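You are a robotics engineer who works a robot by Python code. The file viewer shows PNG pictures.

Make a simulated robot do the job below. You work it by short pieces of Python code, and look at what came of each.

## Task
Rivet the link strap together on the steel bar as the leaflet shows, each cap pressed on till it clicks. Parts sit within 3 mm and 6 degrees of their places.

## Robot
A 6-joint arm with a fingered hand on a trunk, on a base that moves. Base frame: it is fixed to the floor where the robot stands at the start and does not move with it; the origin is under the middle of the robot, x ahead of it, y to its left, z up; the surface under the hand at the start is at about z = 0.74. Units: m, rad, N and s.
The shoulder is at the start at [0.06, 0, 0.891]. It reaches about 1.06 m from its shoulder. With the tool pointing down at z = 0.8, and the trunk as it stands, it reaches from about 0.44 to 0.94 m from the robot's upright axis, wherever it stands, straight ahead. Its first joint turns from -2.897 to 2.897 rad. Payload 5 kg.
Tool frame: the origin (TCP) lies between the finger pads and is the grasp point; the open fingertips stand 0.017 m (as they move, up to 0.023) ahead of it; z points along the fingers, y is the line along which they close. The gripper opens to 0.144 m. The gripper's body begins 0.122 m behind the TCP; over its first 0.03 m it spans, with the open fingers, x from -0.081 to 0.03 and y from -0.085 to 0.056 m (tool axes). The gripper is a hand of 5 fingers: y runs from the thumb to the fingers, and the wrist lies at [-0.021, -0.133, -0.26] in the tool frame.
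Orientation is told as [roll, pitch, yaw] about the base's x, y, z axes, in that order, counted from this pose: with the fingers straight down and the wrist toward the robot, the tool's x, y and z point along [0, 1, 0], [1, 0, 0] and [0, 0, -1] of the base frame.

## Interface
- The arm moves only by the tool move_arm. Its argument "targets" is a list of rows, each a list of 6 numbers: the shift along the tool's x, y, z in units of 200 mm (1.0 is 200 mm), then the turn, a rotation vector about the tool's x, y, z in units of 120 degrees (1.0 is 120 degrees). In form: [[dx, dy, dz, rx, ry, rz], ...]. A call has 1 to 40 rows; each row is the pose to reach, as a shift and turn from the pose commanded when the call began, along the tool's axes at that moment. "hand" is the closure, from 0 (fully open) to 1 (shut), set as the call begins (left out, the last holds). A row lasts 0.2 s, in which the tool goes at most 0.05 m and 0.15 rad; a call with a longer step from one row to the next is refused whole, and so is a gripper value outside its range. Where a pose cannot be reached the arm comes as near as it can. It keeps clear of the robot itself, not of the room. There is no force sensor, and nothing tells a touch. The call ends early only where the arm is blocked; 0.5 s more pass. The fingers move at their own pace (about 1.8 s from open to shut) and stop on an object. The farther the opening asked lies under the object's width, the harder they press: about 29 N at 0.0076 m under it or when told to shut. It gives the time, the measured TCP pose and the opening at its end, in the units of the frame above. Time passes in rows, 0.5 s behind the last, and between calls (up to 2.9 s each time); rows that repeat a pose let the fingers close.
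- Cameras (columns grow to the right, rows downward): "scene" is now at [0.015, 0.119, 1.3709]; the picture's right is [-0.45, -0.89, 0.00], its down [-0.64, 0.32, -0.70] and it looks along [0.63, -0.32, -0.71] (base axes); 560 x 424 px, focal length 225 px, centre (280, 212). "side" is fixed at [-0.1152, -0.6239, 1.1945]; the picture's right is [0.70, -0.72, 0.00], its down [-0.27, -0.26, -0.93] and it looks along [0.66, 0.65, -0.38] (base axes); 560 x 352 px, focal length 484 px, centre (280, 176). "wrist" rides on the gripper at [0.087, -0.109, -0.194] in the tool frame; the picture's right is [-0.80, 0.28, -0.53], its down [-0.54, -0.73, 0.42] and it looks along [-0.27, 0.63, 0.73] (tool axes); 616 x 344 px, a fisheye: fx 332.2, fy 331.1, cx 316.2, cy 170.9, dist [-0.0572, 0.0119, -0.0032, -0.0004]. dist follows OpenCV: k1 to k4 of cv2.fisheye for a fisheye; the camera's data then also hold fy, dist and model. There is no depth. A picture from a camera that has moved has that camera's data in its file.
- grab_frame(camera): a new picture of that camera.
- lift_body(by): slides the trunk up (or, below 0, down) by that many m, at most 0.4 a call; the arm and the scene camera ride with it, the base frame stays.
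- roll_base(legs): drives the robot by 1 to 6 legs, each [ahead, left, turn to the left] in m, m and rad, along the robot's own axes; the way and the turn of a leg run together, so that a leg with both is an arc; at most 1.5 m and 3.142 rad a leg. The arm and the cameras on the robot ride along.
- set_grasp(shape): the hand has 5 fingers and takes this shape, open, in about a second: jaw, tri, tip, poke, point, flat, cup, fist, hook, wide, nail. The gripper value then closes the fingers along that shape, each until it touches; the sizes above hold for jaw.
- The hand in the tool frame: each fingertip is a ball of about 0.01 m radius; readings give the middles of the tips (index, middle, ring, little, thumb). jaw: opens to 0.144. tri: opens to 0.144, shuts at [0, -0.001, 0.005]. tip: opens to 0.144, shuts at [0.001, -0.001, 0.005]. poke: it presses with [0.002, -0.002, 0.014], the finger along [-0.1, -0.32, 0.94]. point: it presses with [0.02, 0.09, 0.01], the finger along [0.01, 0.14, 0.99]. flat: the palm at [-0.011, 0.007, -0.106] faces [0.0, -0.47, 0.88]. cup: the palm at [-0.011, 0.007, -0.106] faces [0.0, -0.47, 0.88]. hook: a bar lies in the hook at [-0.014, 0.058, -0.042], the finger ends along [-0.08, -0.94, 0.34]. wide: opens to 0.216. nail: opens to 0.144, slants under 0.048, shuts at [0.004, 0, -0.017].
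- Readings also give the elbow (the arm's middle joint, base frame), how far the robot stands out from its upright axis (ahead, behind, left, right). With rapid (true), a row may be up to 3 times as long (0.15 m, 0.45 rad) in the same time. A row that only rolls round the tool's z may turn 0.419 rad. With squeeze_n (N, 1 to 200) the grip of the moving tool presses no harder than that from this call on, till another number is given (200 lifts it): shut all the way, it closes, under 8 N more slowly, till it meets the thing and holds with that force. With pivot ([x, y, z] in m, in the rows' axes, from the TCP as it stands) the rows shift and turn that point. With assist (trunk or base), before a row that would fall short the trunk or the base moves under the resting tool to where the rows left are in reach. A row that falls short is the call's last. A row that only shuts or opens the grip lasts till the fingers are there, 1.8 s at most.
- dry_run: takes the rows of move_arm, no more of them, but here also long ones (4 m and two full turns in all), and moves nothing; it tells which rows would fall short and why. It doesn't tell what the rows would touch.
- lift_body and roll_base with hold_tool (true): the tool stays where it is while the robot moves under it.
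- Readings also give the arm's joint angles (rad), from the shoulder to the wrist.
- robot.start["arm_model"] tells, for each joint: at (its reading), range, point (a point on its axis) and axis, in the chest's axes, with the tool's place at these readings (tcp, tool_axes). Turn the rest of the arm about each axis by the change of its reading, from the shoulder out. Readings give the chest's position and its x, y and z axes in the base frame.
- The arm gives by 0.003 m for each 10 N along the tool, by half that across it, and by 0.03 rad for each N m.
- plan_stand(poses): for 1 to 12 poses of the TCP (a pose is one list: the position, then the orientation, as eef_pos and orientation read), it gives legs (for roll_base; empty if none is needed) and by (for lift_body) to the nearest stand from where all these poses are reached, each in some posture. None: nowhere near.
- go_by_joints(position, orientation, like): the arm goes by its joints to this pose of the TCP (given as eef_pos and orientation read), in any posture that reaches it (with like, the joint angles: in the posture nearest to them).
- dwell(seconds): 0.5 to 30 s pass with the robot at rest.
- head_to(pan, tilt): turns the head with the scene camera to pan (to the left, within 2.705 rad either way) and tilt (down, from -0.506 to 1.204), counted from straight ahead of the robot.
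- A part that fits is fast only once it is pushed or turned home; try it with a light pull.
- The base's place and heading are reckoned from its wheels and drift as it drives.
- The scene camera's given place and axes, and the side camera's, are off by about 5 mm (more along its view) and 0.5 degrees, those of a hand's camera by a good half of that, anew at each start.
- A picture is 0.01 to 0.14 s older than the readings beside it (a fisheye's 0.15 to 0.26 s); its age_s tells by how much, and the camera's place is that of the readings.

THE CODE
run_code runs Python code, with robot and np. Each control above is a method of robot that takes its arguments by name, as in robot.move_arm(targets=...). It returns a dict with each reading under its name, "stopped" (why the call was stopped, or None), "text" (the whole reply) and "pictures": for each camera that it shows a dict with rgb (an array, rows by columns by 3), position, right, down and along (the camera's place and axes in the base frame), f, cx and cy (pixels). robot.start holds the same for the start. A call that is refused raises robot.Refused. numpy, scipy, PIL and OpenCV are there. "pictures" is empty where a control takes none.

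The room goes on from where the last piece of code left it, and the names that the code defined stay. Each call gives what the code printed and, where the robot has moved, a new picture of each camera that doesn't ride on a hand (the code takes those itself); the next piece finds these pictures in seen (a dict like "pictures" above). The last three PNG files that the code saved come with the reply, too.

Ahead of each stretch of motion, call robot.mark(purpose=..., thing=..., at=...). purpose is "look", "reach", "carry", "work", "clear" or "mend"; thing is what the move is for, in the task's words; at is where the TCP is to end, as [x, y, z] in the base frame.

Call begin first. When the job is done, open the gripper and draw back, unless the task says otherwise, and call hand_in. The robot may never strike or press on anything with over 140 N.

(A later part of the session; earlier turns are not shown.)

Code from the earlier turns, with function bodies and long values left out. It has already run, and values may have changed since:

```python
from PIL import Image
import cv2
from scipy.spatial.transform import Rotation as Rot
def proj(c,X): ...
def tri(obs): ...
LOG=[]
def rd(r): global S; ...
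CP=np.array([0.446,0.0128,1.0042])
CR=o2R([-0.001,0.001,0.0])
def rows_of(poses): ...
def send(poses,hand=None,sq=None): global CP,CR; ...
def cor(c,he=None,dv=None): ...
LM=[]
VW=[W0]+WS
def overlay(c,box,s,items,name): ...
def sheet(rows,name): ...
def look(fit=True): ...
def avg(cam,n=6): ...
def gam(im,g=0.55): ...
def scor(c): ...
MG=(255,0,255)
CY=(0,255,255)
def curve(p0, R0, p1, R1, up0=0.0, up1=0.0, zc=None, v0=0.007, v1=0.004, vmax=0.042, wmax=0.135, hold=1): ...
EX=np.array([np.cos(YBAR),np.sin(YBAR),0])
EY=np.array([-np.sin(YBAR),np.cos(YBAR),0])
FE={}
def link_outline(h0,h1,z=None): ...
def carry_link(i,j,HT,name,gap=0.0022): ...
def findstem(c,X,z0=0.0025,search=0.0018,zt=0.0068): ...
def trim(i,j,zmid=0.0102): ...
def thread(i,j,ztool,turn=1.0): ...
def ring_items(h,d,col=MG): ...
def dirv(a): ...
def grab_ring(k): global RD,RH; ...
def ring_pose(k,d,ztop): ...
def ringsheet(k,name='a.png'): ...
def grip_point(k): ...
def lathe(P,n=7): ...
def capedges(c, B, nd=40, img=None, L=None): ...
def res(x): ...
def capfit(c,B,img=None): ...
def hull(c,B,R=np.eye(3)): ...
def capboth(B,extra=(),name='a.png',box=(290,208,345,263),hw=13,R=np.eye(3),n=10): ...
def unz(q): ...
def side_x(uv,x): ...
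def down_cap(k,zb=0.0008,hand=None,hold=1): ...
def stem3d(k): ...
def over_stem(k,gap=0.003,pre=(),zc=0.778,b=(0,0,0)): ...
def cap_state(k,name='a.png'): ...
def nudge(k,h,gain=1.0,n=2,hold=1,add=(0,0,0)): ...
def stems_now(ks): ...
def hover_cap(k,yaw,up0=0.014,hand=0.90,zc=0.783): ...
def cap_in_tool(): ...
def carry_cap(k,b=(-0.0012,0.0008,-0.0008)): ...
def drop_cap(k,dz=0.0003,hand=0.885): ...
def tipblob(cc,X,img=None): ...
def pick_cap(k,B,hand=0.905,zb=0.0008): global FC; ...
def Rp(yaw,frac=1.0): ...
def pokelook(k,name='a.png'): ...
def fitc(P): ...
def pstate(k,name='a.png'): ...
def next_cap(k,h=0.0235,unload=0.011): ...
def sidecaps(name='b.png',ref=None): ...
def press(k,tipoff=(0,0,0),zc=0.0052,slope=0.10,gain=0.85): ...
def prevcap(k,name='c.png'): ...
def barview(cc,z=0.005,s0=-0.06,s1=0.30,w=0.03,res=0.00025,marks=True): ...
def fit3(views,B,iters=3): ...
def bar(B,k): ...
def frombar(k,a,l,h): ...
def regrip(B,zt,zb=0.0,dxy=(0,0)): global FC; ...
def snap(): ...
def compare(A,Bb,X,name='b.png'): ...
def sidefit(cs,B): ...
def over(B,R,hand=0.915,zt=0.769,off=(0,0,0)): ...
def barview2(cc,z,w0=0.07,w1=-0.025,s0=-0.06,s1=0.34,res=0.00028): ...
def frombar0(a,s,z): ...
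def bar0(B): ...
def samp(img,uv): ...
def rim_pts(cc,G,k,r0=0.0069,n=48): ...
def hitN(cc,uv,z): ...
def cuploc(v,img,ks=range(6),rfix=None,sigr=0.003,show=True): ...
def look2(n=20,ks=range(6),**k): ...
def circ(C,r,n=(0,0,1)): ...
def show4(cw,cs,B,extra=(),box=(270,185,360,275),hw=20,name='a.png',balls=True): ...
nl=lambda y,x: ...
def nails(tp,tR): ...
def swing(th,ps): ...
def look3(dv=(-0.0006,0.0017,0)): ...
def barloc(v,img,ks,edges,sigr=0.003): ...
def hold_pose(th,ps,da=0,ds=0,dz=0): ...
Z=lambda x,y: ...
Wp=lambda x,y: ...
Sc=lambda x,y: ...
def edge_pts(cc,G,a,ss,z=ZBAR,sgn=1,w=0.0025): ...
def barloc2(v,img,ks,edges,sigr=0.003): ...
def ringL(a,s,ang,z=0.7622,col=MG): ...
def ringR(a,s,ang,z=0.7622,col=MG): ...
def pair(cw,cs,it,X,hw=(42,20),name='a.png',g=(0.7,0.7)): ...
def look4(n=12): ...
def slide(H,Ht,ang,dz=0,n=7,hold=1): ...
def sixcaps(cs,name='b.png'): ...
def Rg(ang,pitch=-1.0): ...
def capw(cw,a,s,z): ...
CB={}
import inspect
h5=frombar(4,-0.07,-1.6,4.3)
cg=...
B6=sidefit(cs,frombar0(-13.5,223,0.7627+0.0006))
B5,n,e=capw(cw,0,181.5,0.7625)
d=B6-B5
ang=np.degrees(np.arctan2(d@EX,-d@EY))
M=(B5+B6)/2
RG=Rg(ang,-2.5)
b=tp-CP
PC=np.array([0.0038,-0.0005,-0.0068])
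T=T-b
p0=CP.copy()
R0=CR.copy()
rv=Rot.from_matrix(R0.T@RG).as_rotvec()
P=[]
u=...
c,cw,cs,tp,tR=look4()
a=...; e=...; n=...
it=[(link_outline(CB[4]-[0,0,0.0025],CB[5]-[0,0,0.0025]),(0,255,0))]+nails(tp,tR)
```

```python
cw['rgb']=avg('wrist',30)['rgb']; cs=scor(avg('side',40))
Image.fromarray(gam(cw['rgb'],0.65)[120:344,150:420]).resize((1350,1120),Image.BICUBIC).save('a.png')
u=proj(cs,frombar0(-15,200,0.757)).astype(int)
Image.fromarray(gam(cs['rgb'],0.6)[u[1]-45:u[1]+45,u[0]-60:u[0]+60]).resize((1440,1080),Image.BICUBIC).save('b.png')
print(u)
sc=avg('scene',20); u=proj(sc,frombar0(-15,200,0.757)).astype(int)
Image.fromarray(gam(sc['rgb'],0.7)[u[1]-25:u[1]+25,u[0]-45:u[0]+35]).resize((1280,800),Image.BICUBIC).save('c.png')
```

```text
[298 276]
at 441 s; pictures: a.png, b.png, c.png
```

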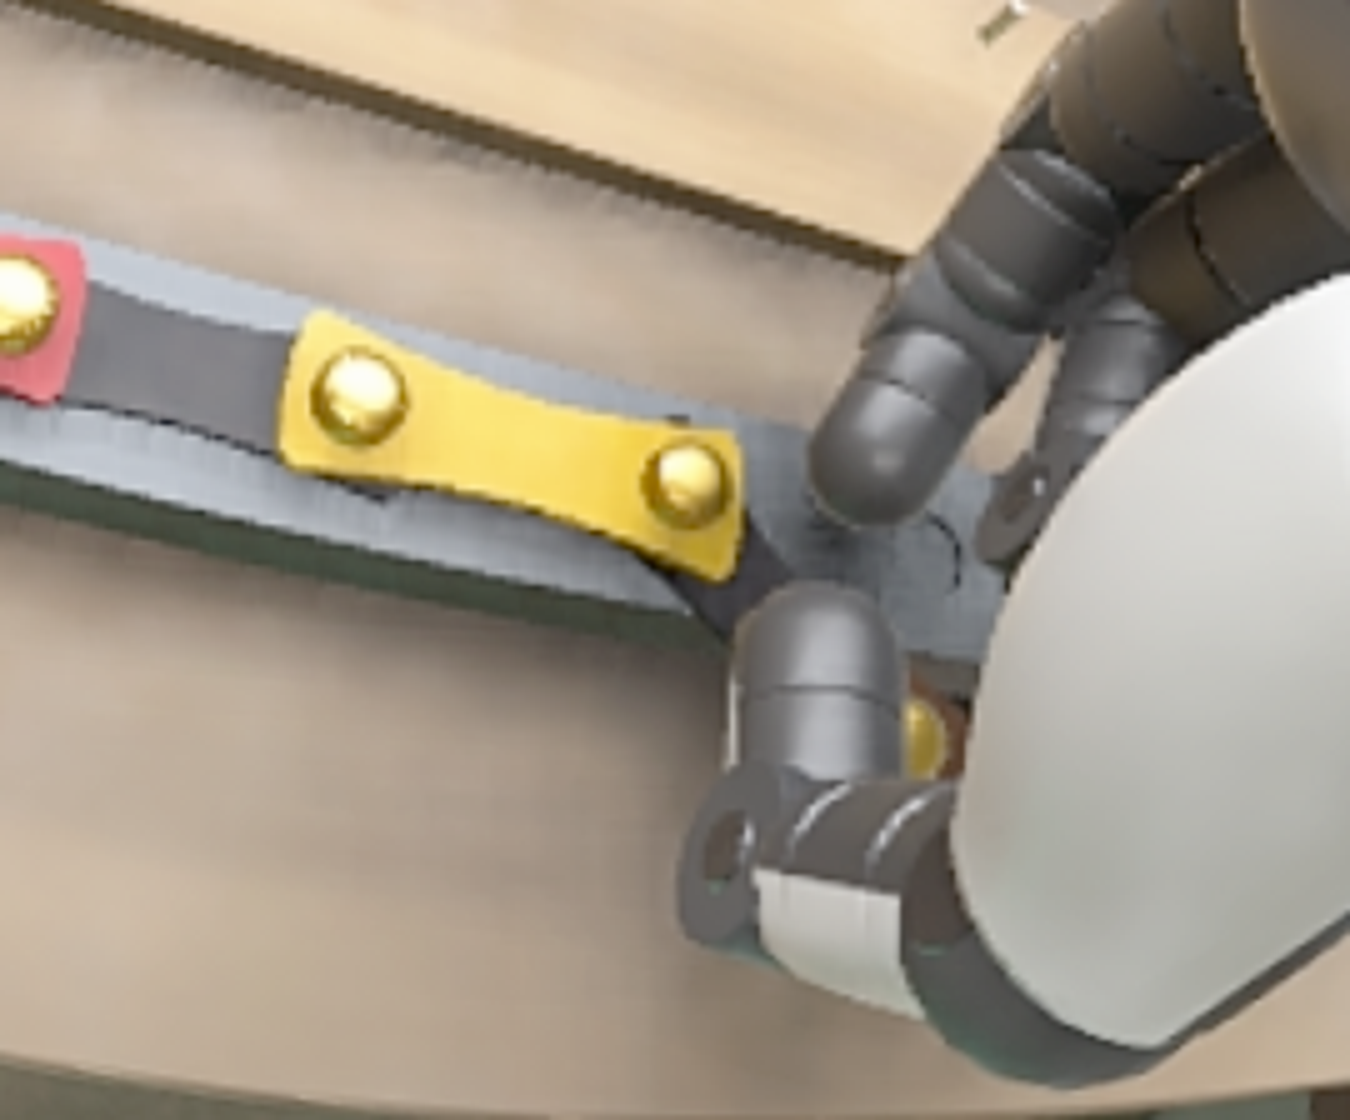

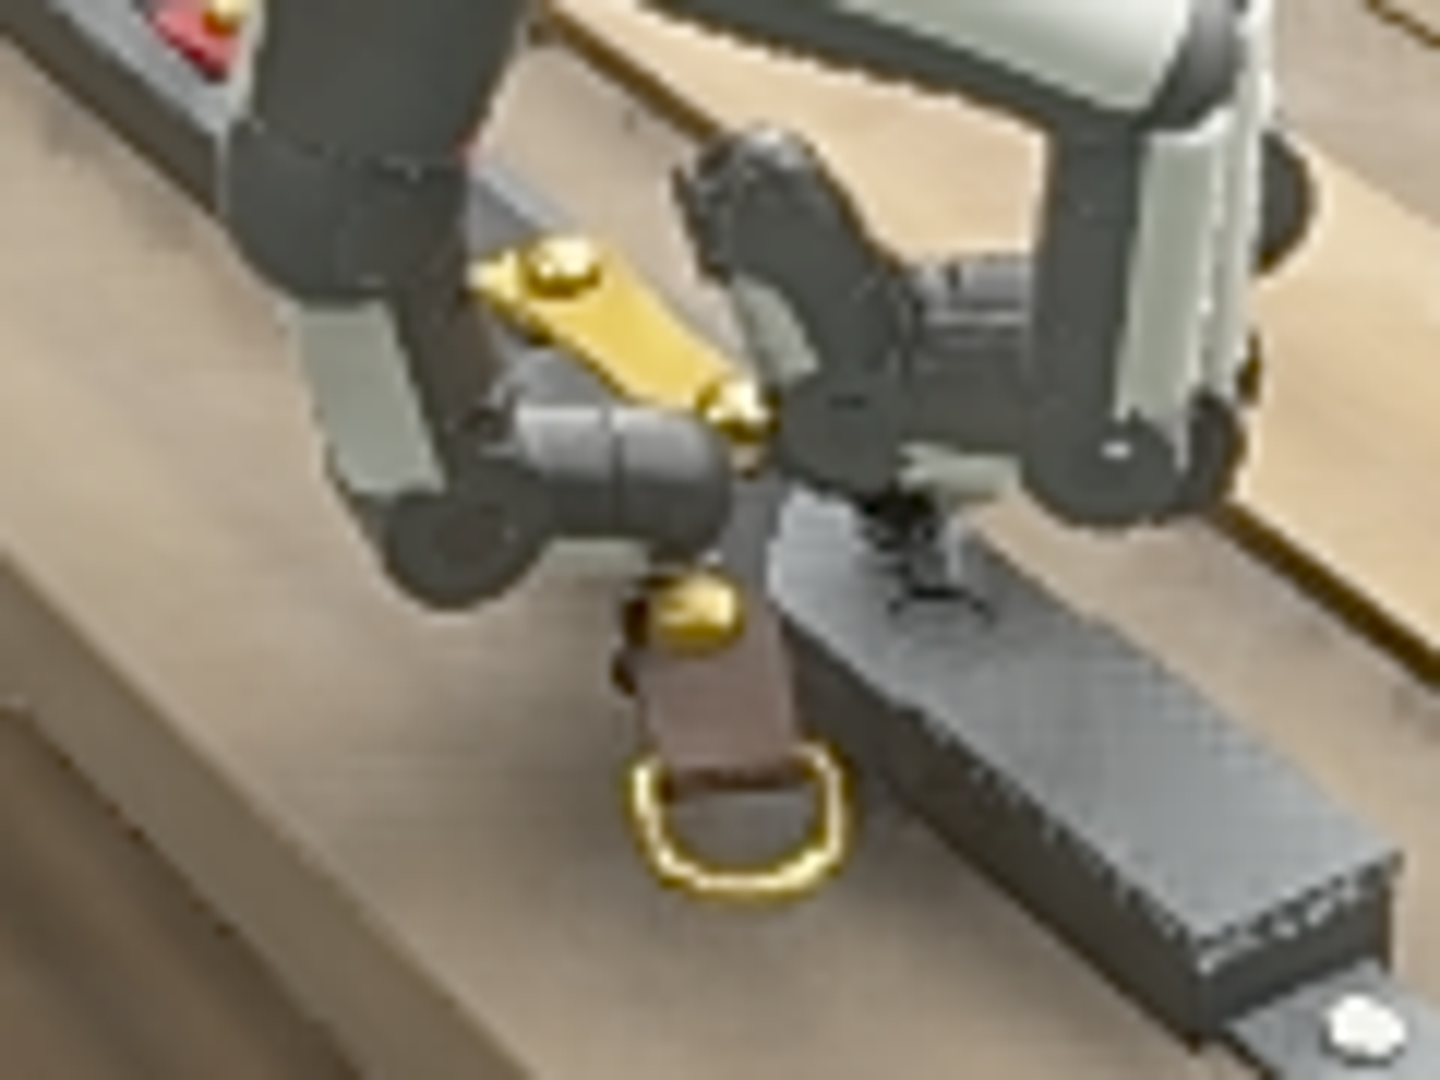

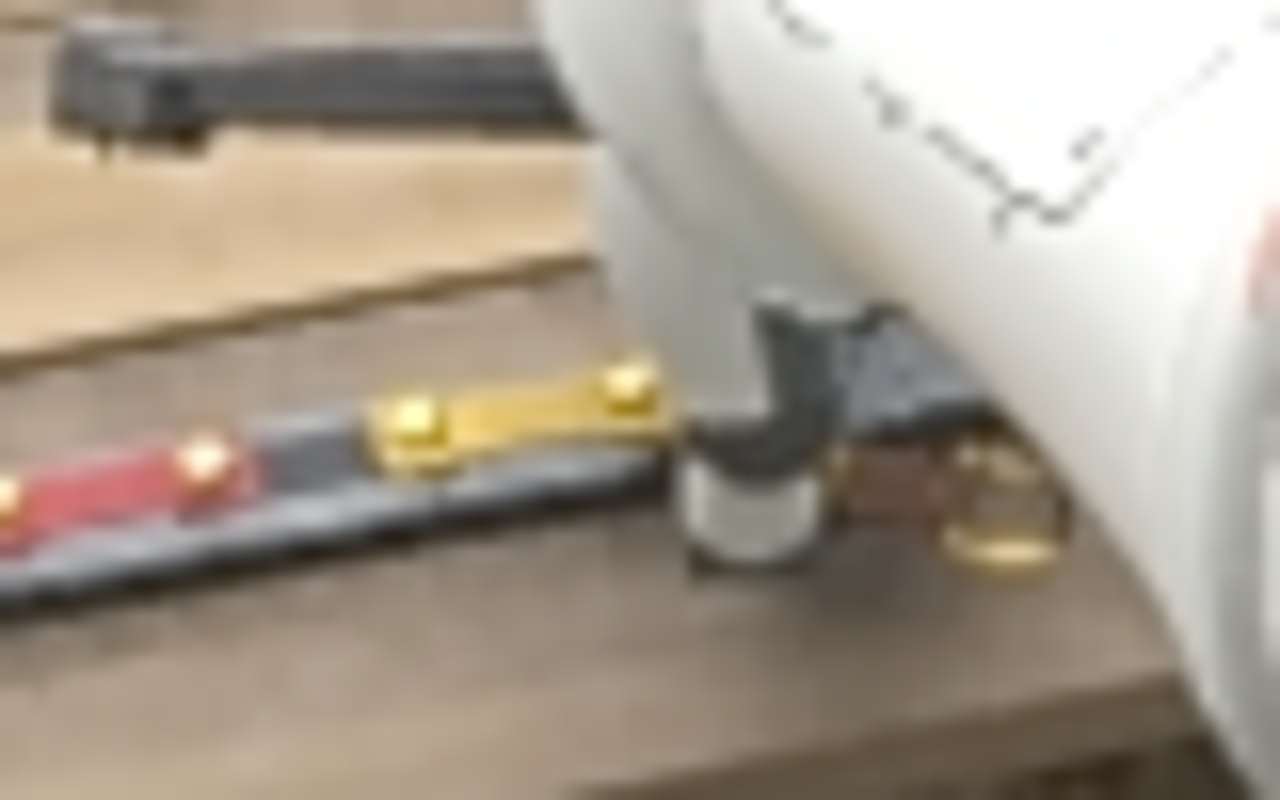

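```python
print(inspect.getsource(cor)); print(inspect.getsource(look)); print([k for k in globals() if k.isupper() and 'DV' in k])
s2=lambda x,y:np.array([238+(x+0.5)/12-0.5,231+(y+0.5)/12-0.5+0.4])
w2=lambda x,y:np.array([150+(x+0.5)/5-0.5,120+(y+0.5)/5-0.5])
X,e=tri([(cs,s2(560,265)),(cw,w2(360,396))]); print('cap4 mid',bar0(X),e)
X,e=tri([(cs,s2(740,408)),(cw,w2(685,486))]); print('cap5 mid',bar0(X),e)
X,e=tri([(cs,s2(697,610)),(cw,w2(912,740))]); print('cap6 mid',bar0(X),e)
csb=dict(cs); csb['cy']=cs['cy']-0.4
for k,B0 in ((3,frombar0(0,135,0.7609)),(4,frombar0(0,181,0.7627))):
    B=fit3([(cw,1),(csb,1)],B0); print(k+1,bar(B,k))
```

```text
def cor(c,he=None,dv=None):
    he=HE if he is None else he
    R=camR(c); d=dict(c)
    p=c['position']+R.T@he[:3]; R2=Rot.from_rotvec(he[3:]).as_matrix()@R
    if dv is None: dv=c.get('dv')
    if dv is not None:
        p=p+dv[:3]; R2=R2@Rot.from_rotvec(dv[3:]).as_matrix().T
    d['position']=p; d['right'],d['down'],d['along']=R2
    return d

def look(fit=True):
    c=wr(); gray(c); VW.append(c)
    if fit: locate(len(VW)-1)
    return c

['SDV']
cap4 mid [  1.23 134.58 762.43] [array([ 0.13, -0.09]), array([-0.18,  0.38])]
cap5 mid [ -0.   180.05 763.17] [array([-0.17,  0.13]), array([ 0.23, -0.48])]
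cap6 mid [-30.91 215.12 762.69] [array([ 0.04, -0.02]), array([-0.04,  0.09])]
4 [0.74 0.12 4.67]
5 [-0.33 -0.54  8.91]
at 441 s; pictures: none, as the robot has not moved
```

```python
u0=proj(sc,frombar0(-15,200,0.757)).astype(int); c2=lambda x,y:np.array([u0[0]-45+(x+0.5)/16-0.5,u0[1]-25+(y+0.5)/16-0.5])
off=np.mean([c2(*q)-proj(sc,frombar(k,0.7,0,7.5)) for k,q in ((2,(205,457)),(3,(422,418)),(4,(630,380)))],0); print(off,[c2(*q)-proj(sc,frombar(k,0.7,0,7.5)) for k,q in ((2,(205,457)),(3,(422,418)),(4,(630,380)))])
scb=dict(sc); scb['cx']=sc['cx']+off[0]; scb['cy']=sc['cy']+off[1]
def dirR(ang,droop=0): 
    a=np.radians(ang); t=np.radians(droop); return (-np.cos(a)*EY+np.sin(a)*EX)*np.cos(t)-np.array([0,0,1])*np.sin(t)
X,e=tri([(csb,s2(750,893)-[0,0.4]),(scb,c2(1066,512))]); print('ring tip',bar0(X),e)
X,e=tri([(csb,s2(640,800)-[0,0.4]),(scb,c2(990,560))]); print('ring near',bar0(X),e)
X,e=tri([(csb,s2(838,800)-[0,0.4]),(scb,c2(1000,447))]); print('ring far',bar0(X),e)
h=frombar0(-30.9,215.1,0.7612); out=[]
for ang,dr in ((-20,0),(-20,8),(-26,4)):
    it=ring_items(h,dirR(ang,dr))+[(link_outline(frombar0(0,180,0.759),h-[0,0,0.0025]),(0,255,0))]
    r=[]
    for cc,hw in ((csb,28),(scb,16)):
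        cg=dict(cc); cg['rgb']=gam(cc['rgb'],0.6); u=proj(cc,frombar0(-30,225,0.76)).astype(int); r.append(overlay(cg,(u[0]-hw,u[1]-hw,u[0]+hw,u[1]+hw),560/(2*hw),it,None))
    out.append(r)
sheet([[o[0] for o in out],[o[1] for o in out]],'a.png')
```

```text
[0.18390317 1.08527032] [array([-0.2486667 ,  1.19747171]), array([0.29155943, 1.08647955]), array([0.50881677, 0.97185972])]
ring tip [-53.97 261.   758.25] [array([ 0.47, -0.59]), array([0.07, 0.32])]
ring near [-59.43 241.73 759.06] [array([-0.91,  1.1 ]), array([-0.13, -0.61])]
ring far [-34.74 252.89 759.5 ] [array([ 0.62, -0.79]), array([0.09, 0.42])]
at 441 s; pictures: a.png
```

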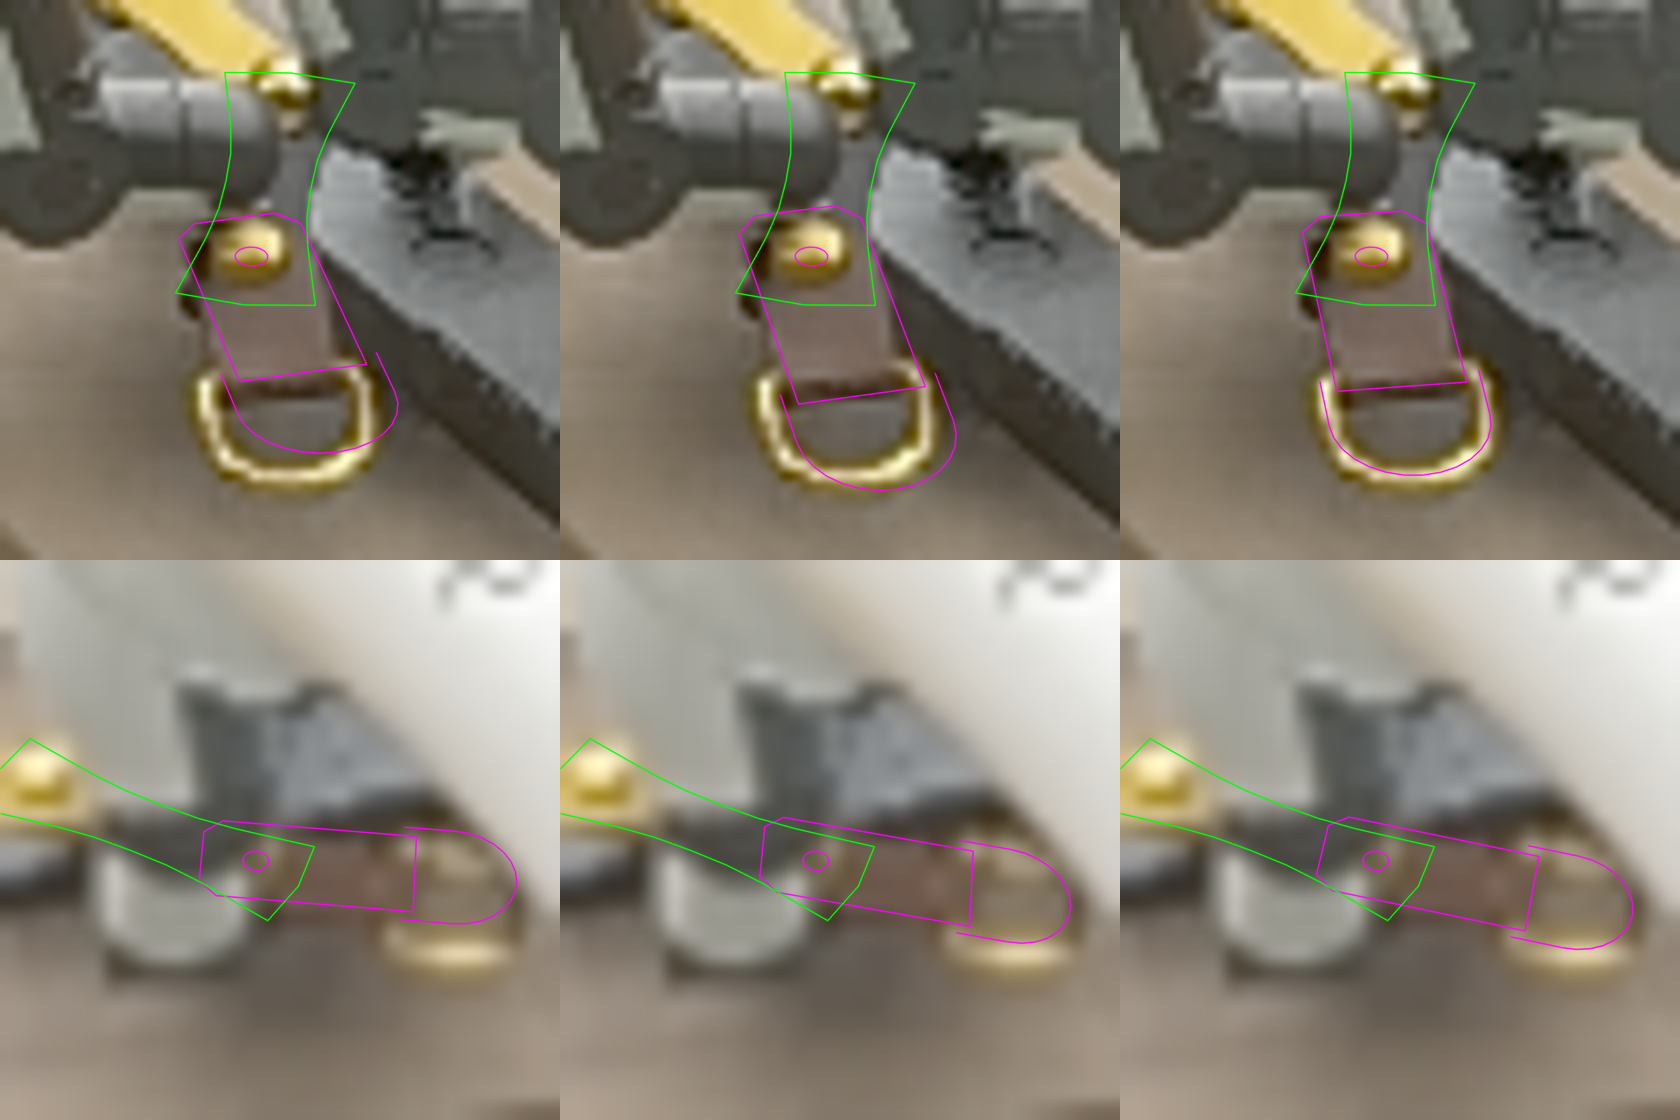

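```python
p0=CP.copy()
robot.mark(purpose='mend',thing='black link',at=[float(x) for x in p0+[0,0,0.008]])
send([(p0+[0,0,z],CR) for z in (0.003,0.006,0.008,0.008)])
c,cw,cs,tp,tR=look4(20)
print(S['fingertips'][0],S['fingertips'][4])
csb=dict(cs); csb['cy']=cs['cy']-0.4
h=frombar0(-30.9,215.1,0.7612)
it=ring_items(h,dirR(-26.5,3))+[(link_outline(frombar0(0,180,0.7584),h-[0,0,0.0025]),(0,255,0)),(hull(cw,h),CY),(hull(cw,frombar(4,0,0,5)),CY),(circ(frombar(5,0,0,0),0.0055),CY)]
pair(cw,csb,it,frombar0(-18,208,0.76),hw=(55,30),g=(0.6,0.6))
```

```text
t 441.9 cmd [ 0.382  -0.1939  0.7601] meas-cmd mm [-1.2 -0.5 -0.1] ori [-0.004, -0.042, -0.585] cmd [-0.    -0.044 -0.582] w 0.0128  
view 190 n 76 + 0 dv [-0.99  0.42  0.45  0.51 -0.08 -0.96] med px 0.73 
tool [ 380.55 -194.63  758.17] bias [-1.4  -0.69 -1.96] rot err mrad [-2.3  5.1 -2.9]
[0.0043, 0.0171, -0.0159] [0.0034, -0.0168, -0.0183]
at 442 s; pictures: scene, side, a.png
```

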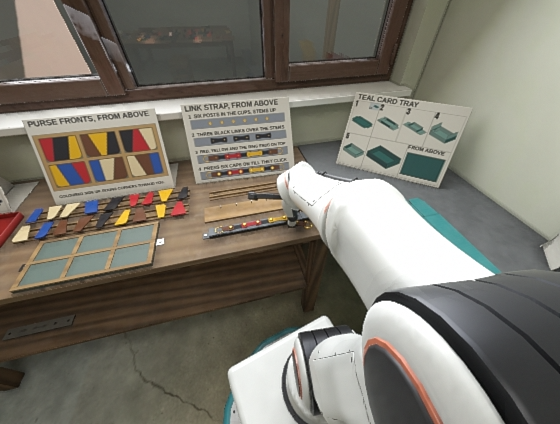

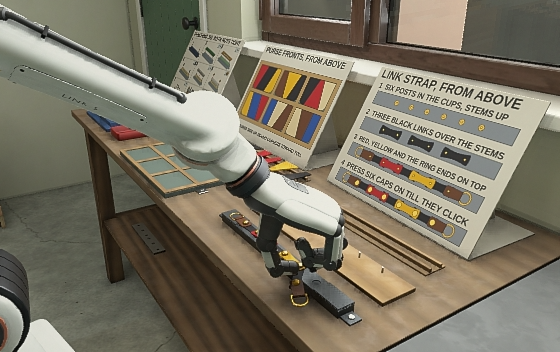

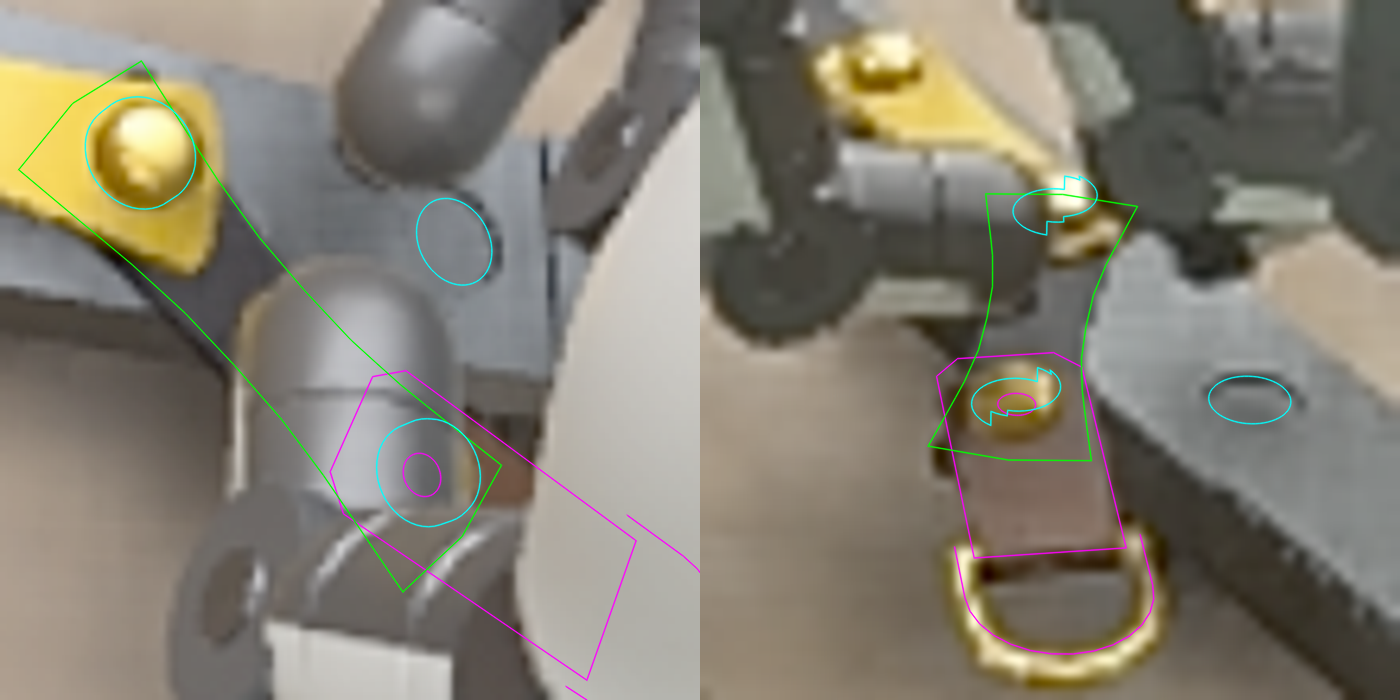

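```python
import re
def resid(vi,name='a.png',k=40):
    v=VW[vi]; cc=cor(v); im=np.array(Image.fromarray(v['rgb']).resize((1540,860),Image.BICUBIC))
    for l in LM:
        if vi in l['o'] and 'sd' in l and not l.get('dead') and len(l['o'])>3:
            p=proj(cc,l['X']); o=np.array(l['o'][vi]); q=(p+0.5)*2.5
            cv2.circle(im,tuple(int(x) for x in q),3,(255,0,0),-1); cv2.line(im,tuple(int(x) for x in q),tuple(int(x) for x in q+(o-p)*k),(0,0,255),2)
    Image.fromarray(im).save(name)
resid(190,'a.png',20); resid(188,'b.png',20)
print(len(LM),len(FE),[(n,l.get('gone'),l.get('weak')) for n,l in FE.items()])
```

```text
1467 23 [('post0', True, None), ('post1', True, None), ('post2', True, None), ('post3', True, None), ('post4', True, None), ('cap1', True, None), ('cap2', True, None), ('cap3', True, None), ('cap4', True, None), ('cap5', True, None), ('rl0', True, None), ('b10', True, None), ('b11', True, None), ('b20', True, None), ('b21', True, None), ('b30', True, None), ('b31', True, None), ('ye0', True, None), ('ye1', True, None), ('re0', True, None), ('re1', True, None), ('rr0', True, None), ('post5', True, True)]
at 442 s; pictures: a.png, b.png
```

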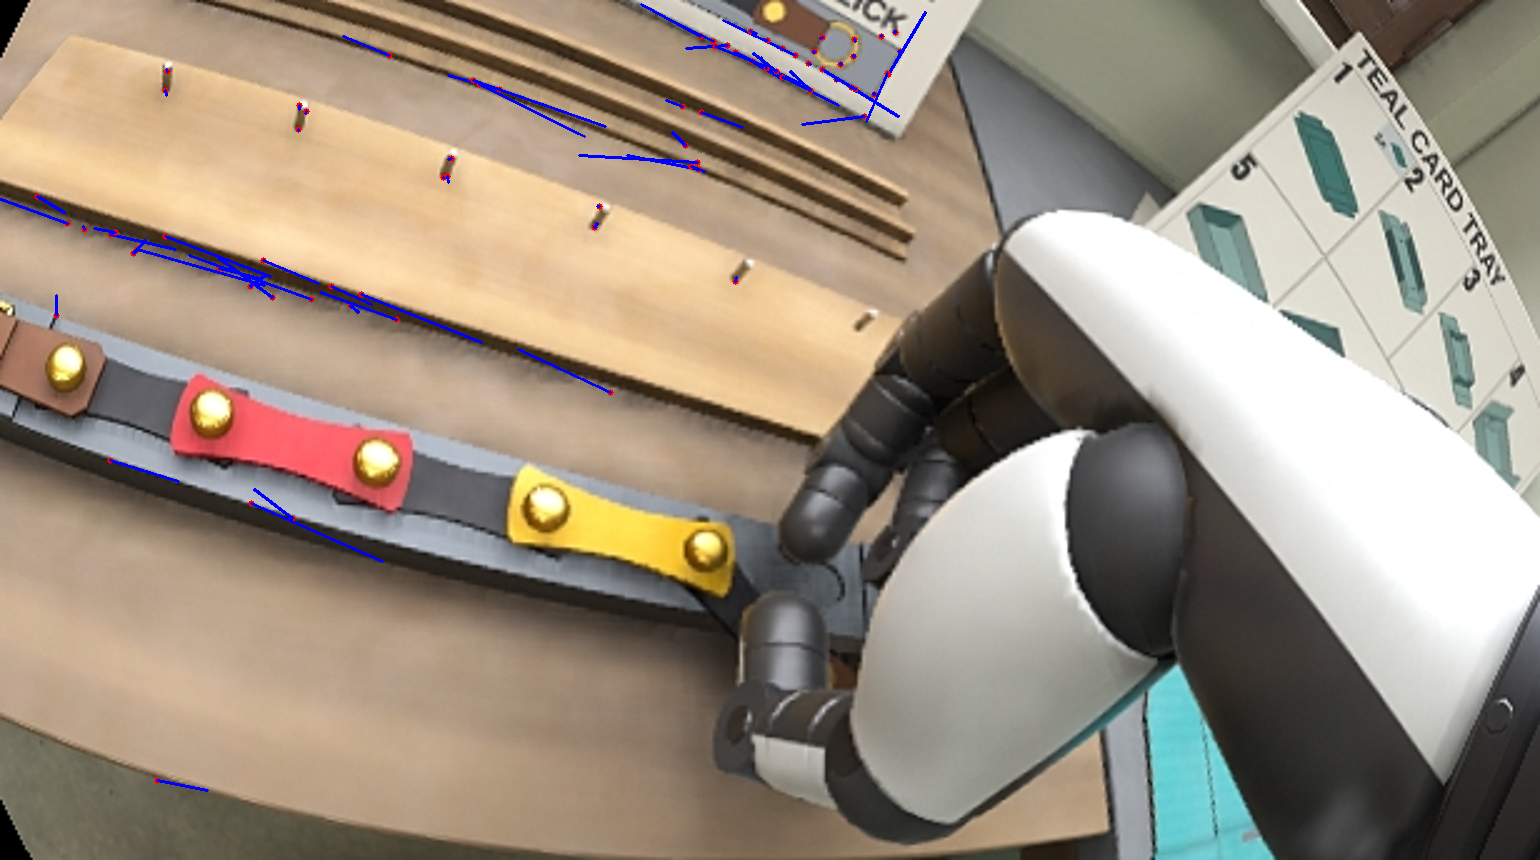

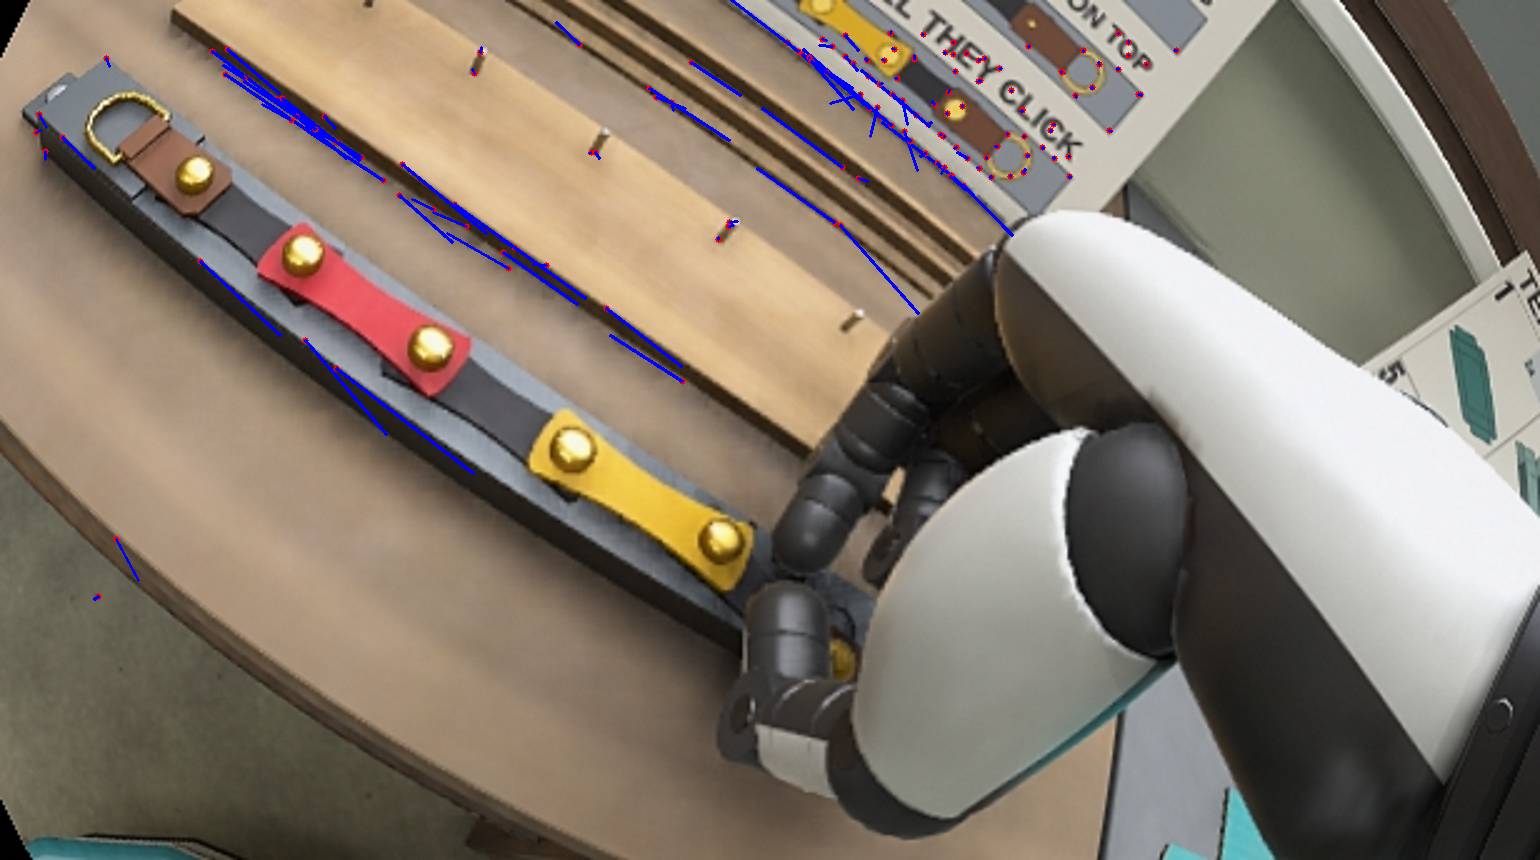

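```python
for k,(a,s,z) in {0:(0,0,0.7609),1:(0,45,0.7609),2:(0,90,0.7609),3:(0,135,0.7609),4:(0,180,0.7623)}.items():
    B,n,e=capw(cw,a,s,z); print(k+1,bar(B,k),n,e); CB[k]=B
ANG=-41.0; RG=Rg(ANG,-3.5); G=frombar0(0.2,180.2,0.756)+dirR(ANG)*0.0245; print(bar0(G))
T=G-RG@PC; T[2]=0.7522; T[:2]+=[0.0008,0.0004]
P=curve(CP,CR,T,RG,up0=0.0,up1=0.006,zc=CP[2]+0.001,v0=0.005,v1=0.003,hold=1); print(len(P))
d=robot.dry_run(targets=rows_of(P)); print(d['text'][:400])
robot.mark(purpose='mend',thing='black link',at=[float(x) for x in T])
send(P,hand=0.88,sq=5)
c,cw,cs,tp,tR=look4(20); csb=dict(cs); csb['cy']=cs['cy']-0.4
print(S['fingertips'][0],S['fingertips'][4])
for k,(a,s,z) in {2:(0,90,0.7609),3:(0,135,0.7609),4:(0,180,0.7623),5:(-30.9,215.1,0.760)}.items():
    B,n,e=capw(cw,a,s,z); print(k+1,bar0(B),n,e)
it=ring_items(h,dirR(-26.5,3))+[(link_outline(frombar0(0,180,0.7584),h-[0,0,0.0025]),(0,255,0)),(circ(frombar(5,0,0,0),0.0055),CY)]+nails(tp,tR)
pair(cw,csb,it,frombar0(-18,203,0.76),hw=(50,30),g=(0.6,0.6))
```

```text
1 [-0.25  0.68  5.  ] 40 0.38
2 [0.69 0.6  5.  ] 40 0.34
3 [0.72 0.51 5.  ] 40 0.37
4 [1.13 0.05 5.  ] 40 0.36
5 [-0.97 -0.18  6.4 ] 40 0.35
[-15.87 198.69 756.  ]
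5
every row is in reach
fingertips at the last pose, as now bent (base frame): [[0.386, -0.199, 0.769], [0.357, -0.187, 0.818], [0.336, -0.197, 0.829], [0.322, -0.205, 0.838], [0.365, -0.172, 0.769]]
t 443.1 cmd [ 0.373  -0.1887  0.7522] meas-cmd mm [-0.7 -1.3 -1.4] ori [0.001, -0.062, -0.946] cmd [-0.    -0.061 -0.943] w 0.0157  
view 191 n 25 + 0 dv [ 0.15 -0.86  2.73 -1.12 -1.69 -0.38] med px 0.6 
view 191 n 23 + 0 dv [ 0.33 -0.73  0.1  -0.1  -0.44 -0.6 ] med px 0.57 
tool [ 372.93 -189.55  749.69] bias [-0.04 -0.89 -2.51] rot err mrad [ 1.7  1.8 -1.1]
[0.0037, 0.0192, -0.016] [0.0032, -0.0205, -0.0179]
3 [  1.26  89.69 760.9 ] 39 0.49
4 [  1.93 134.61 760.9 ] 40 0.27
5 [  0.14 179.46 762.3 ] 37 0.27
6 [-30.75 215.46 760.  ] 33 0.52
at 444 s; pictures: scene, side, a.png
```

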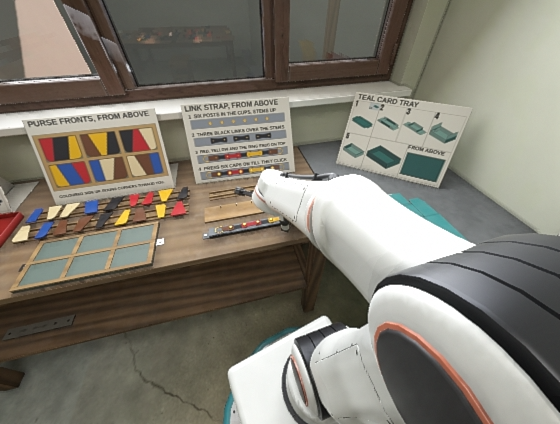

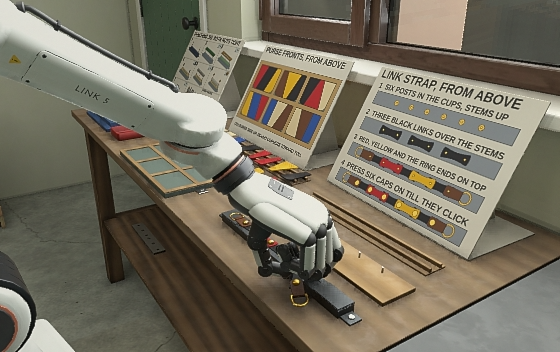

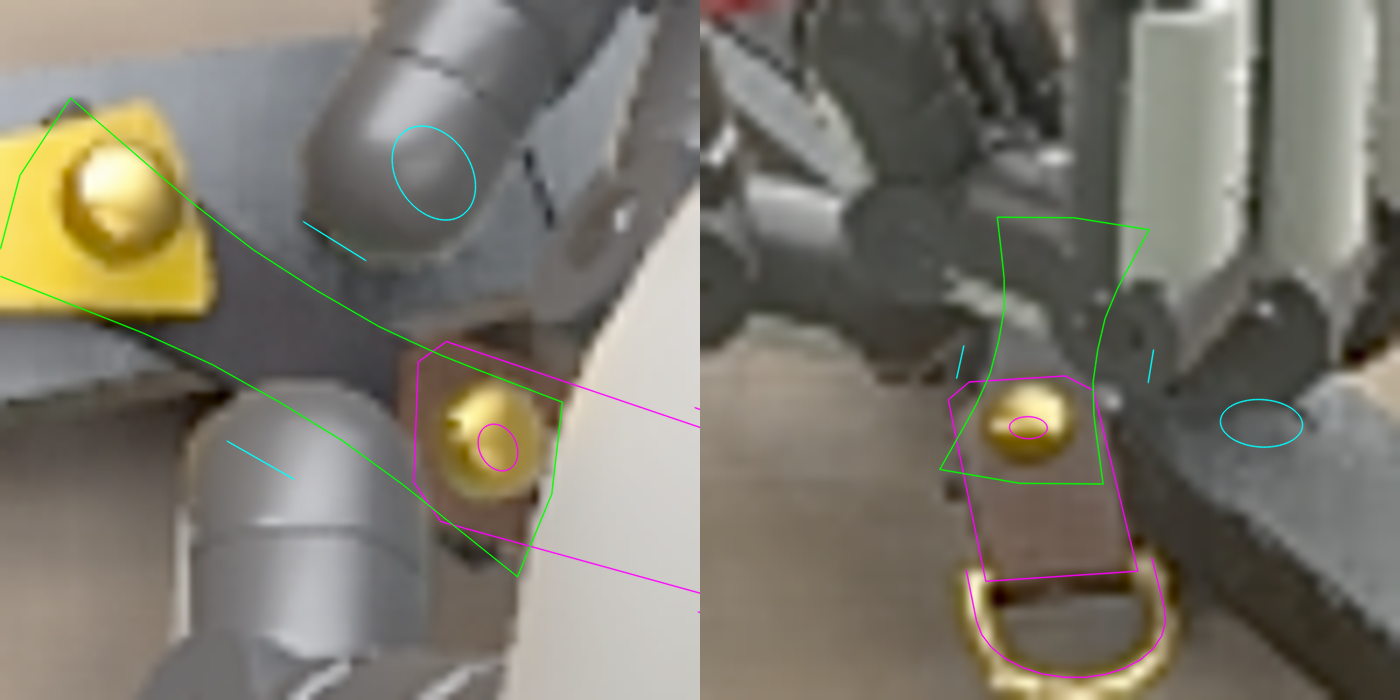

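```python
p1=CP+[0.0004,0.0002,-0.0026]
robot.mark(purpose='mend',thing='black link',at=[float(x) for x in p1])
send([(CP+(p1-CP)*0.6,RG),(p1,RG)])
print(S['fingertips'][0],S['fingertips'][4])
send([(p1,RG)],hand=1.0,sq=5)
c,cw,cs,tp,tR=look4(20); csb=dict(cs); csb['cy']=cs['cy']-0.4
print(S['fingertips'][0],S['fingertips'][4])
for k,(a,s,z) in {2:(0,90,0.7609),3:(0,135,0.7609),4:(0,180,0.7615),5:(-30.9,215.1,0.761)}.items():
    B,n,e=capw(cw,a,s,z); print(k+1,bar0(B),n,e); CB[k]=B
print('r6 3d',bar0(fit3([(cw,1),(csb,1)],CB[5])))
it=ring_items(CB[5],dirR(-26.5,3))+[(link_outline(CB[4]-[0,0,0.0025],CB[5]-[0,0,0.0025]),(0,255,0)),(circ(frombar(5,0,0,0),0.0055),CY)]+nails(tp,tR)
pair(cw,csb,it,frombar0(-18,203,0.76),hw=(50,34),g=(0.6,0.6))
```

```text
t 444.2 cmd [ 0.3734 -0.1885  0.7496] meas-cmd mm [-0.1 -0.1 -1. ] ori [0.0, -0.061, -0.943] cmd [ 0.    -0.061 -0.943] w 0.0161  
[0.0042, 0.0182, -0.0162] [0.0032, -0.0205, -0.0179]
t 445.3 cmd [ 0.3734 -0.1885  0.7496] meas-cmd mm [ 0.1 -0.  -1.5] ori [0.001, -0.06, -0.944] cmd [ 0.    -0.061 -0.943] w 0.0065  
view 192 n 29 + 0 dv [-0.2  -0.46 -0.34  0.07  0.35 -0.52] med px 0.5 
tool [ 373.57 -189.08  748.33] bias [ 0.21 -0.63 -1.27] rot err mrad [ 1.1  1.3 -3.1]
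[0.0048, 0.0123, -0.0165] [0.0044, -0.0142, -0.018]
3 [  1.59  89.57 760.9 ] 40 0.53
4 [  2.1  134.83 760.9 ] 40 0.26
5 [  0.18 179.65 761.5 ] 40 0.47
6 [-28.5  213.73 761.  ] 18 0.57
r6 3d [-28.62 213.61 760.35]
at 446 s; pictures: scene, side, a.png
```

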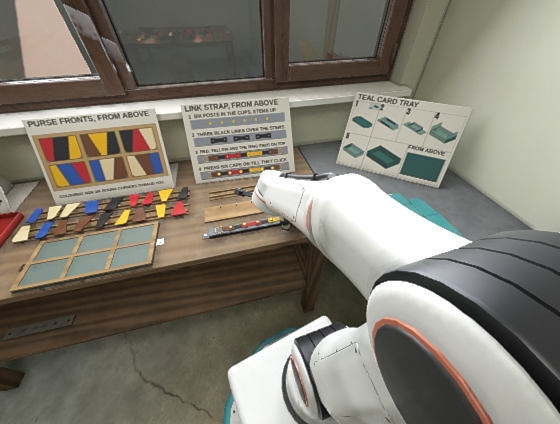

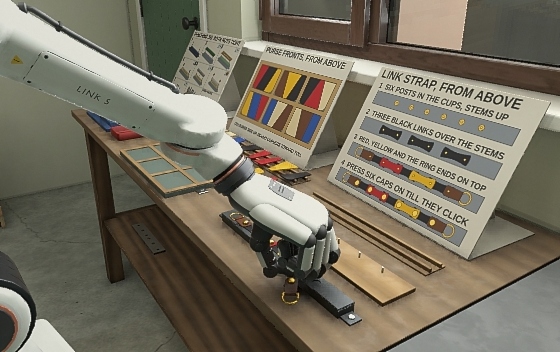

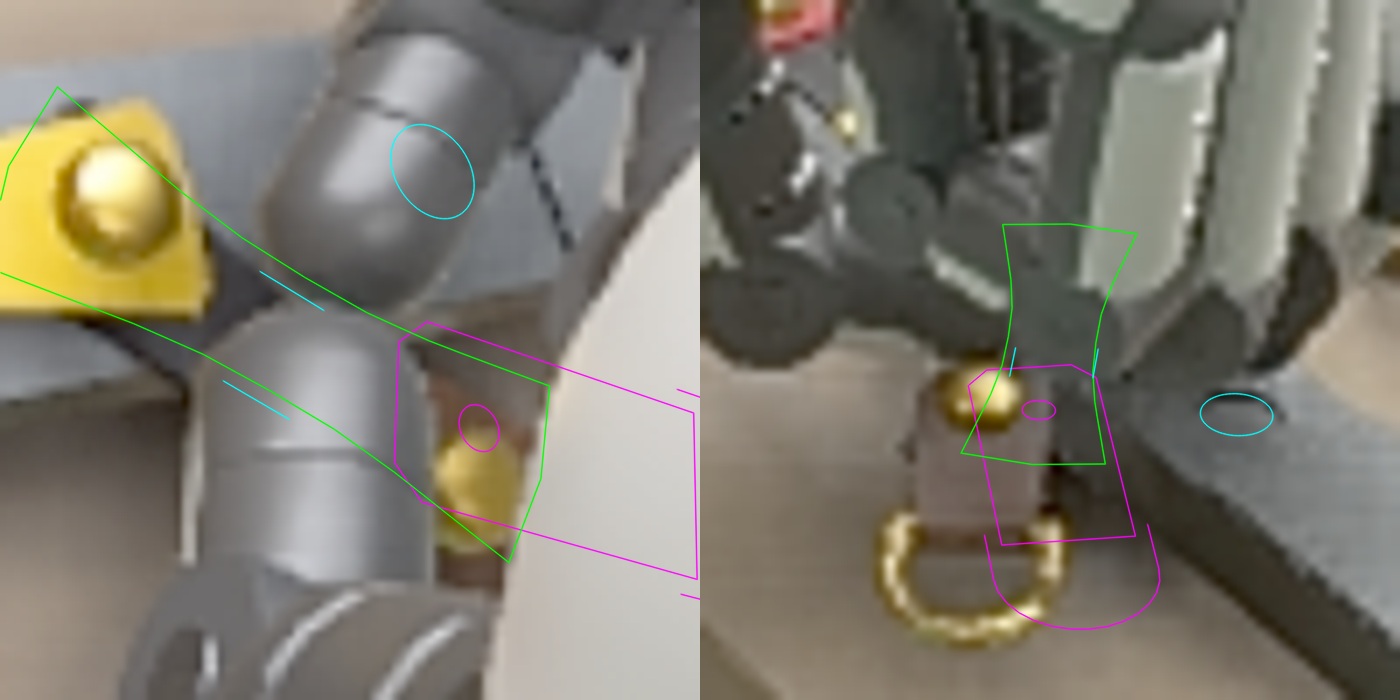

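```python
def pick(cc,X,hw,x,y,x0=0):
    u=proj(cc,X).astype(int); s=700/(2*hw); return np.array([u[0]-hw+(x-x0+0.5)/s-0.5,u[1]-hw+(y+0.5)/s-0.5])
X0=frombar0(-18,203,0.76)
X,e=tri([(cw,pick(cw,X0,50,476,482)),(csb,pick(csb,X0,34,983,397,700))]); print('cap6 mid',bar0(X),e)
B=fit3([(cw,1),(csb,1)],X-[0,0,0.002]); print('r6',bar0(B)); CB[5]=B
d=CB[5]-CB[4]; print('ang',np.degrees(np.arctan2(d@EX,-d@EY)),np.linalg.norm(d))
sc=avg('scene',20); scb=dict(sc); scb['cx']=sc['cx']+off[0]; scb['cy']=sc['cy']+off[1]
r=[]
it=ring_items(B,dirR(-35,0))+[(link_outline(CB[4]-[0,0,0.0025],CB[5]-[0,0,0.0025]),(0,255,0))]+nails(tp,tR)
for cc,hw in ((cw,45),(csb,28),(scb,16)):
    cg=dict(cc); cg['rgb']=gam(cc['rgb'],0.55); u=proj(cc,frombar0(-25,200,0.76) if cc is cw else frombar0(-40,220,0.76)).astype(int); r.append(overlay(cg,(u[0]-hw,u[1]-hw,u[0]+hw,u[1]+hw),630/(2*hw),it+[(hull(cc,B),CY)],None))
n=min(o.shape[0] for o in r); sheet([[o[:n] for o in r]],'a.png')
u=proj(cw,frombar0(-18,196,0.76)).astype(int); cg=dict(cw); cg['rgb']=gam(cw['rgb'],0.5)
overlay(cg,(u[0]-36,u[1]-30,u[0]+36,u[1]+36),14,[],'b.png')
FT=np.array(S['fingertips']); print('balls',bar0(tp+tR@FT[0]),bar0(tp+tR@FT[4]))
```

```text
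cap6 mid [-34.53 208.77 762.95] [array([-0.13,  0.9 ]), array([ 0.37, -0.17])]
r6 [-34.88 209.51 760.34]
ang -49.58455561329335 0.046062579430336766
balls [ -4.63 205.69 765.53] [-24.87 188.51 765.45]
at 446 s; pictures: a.png, b.png
```

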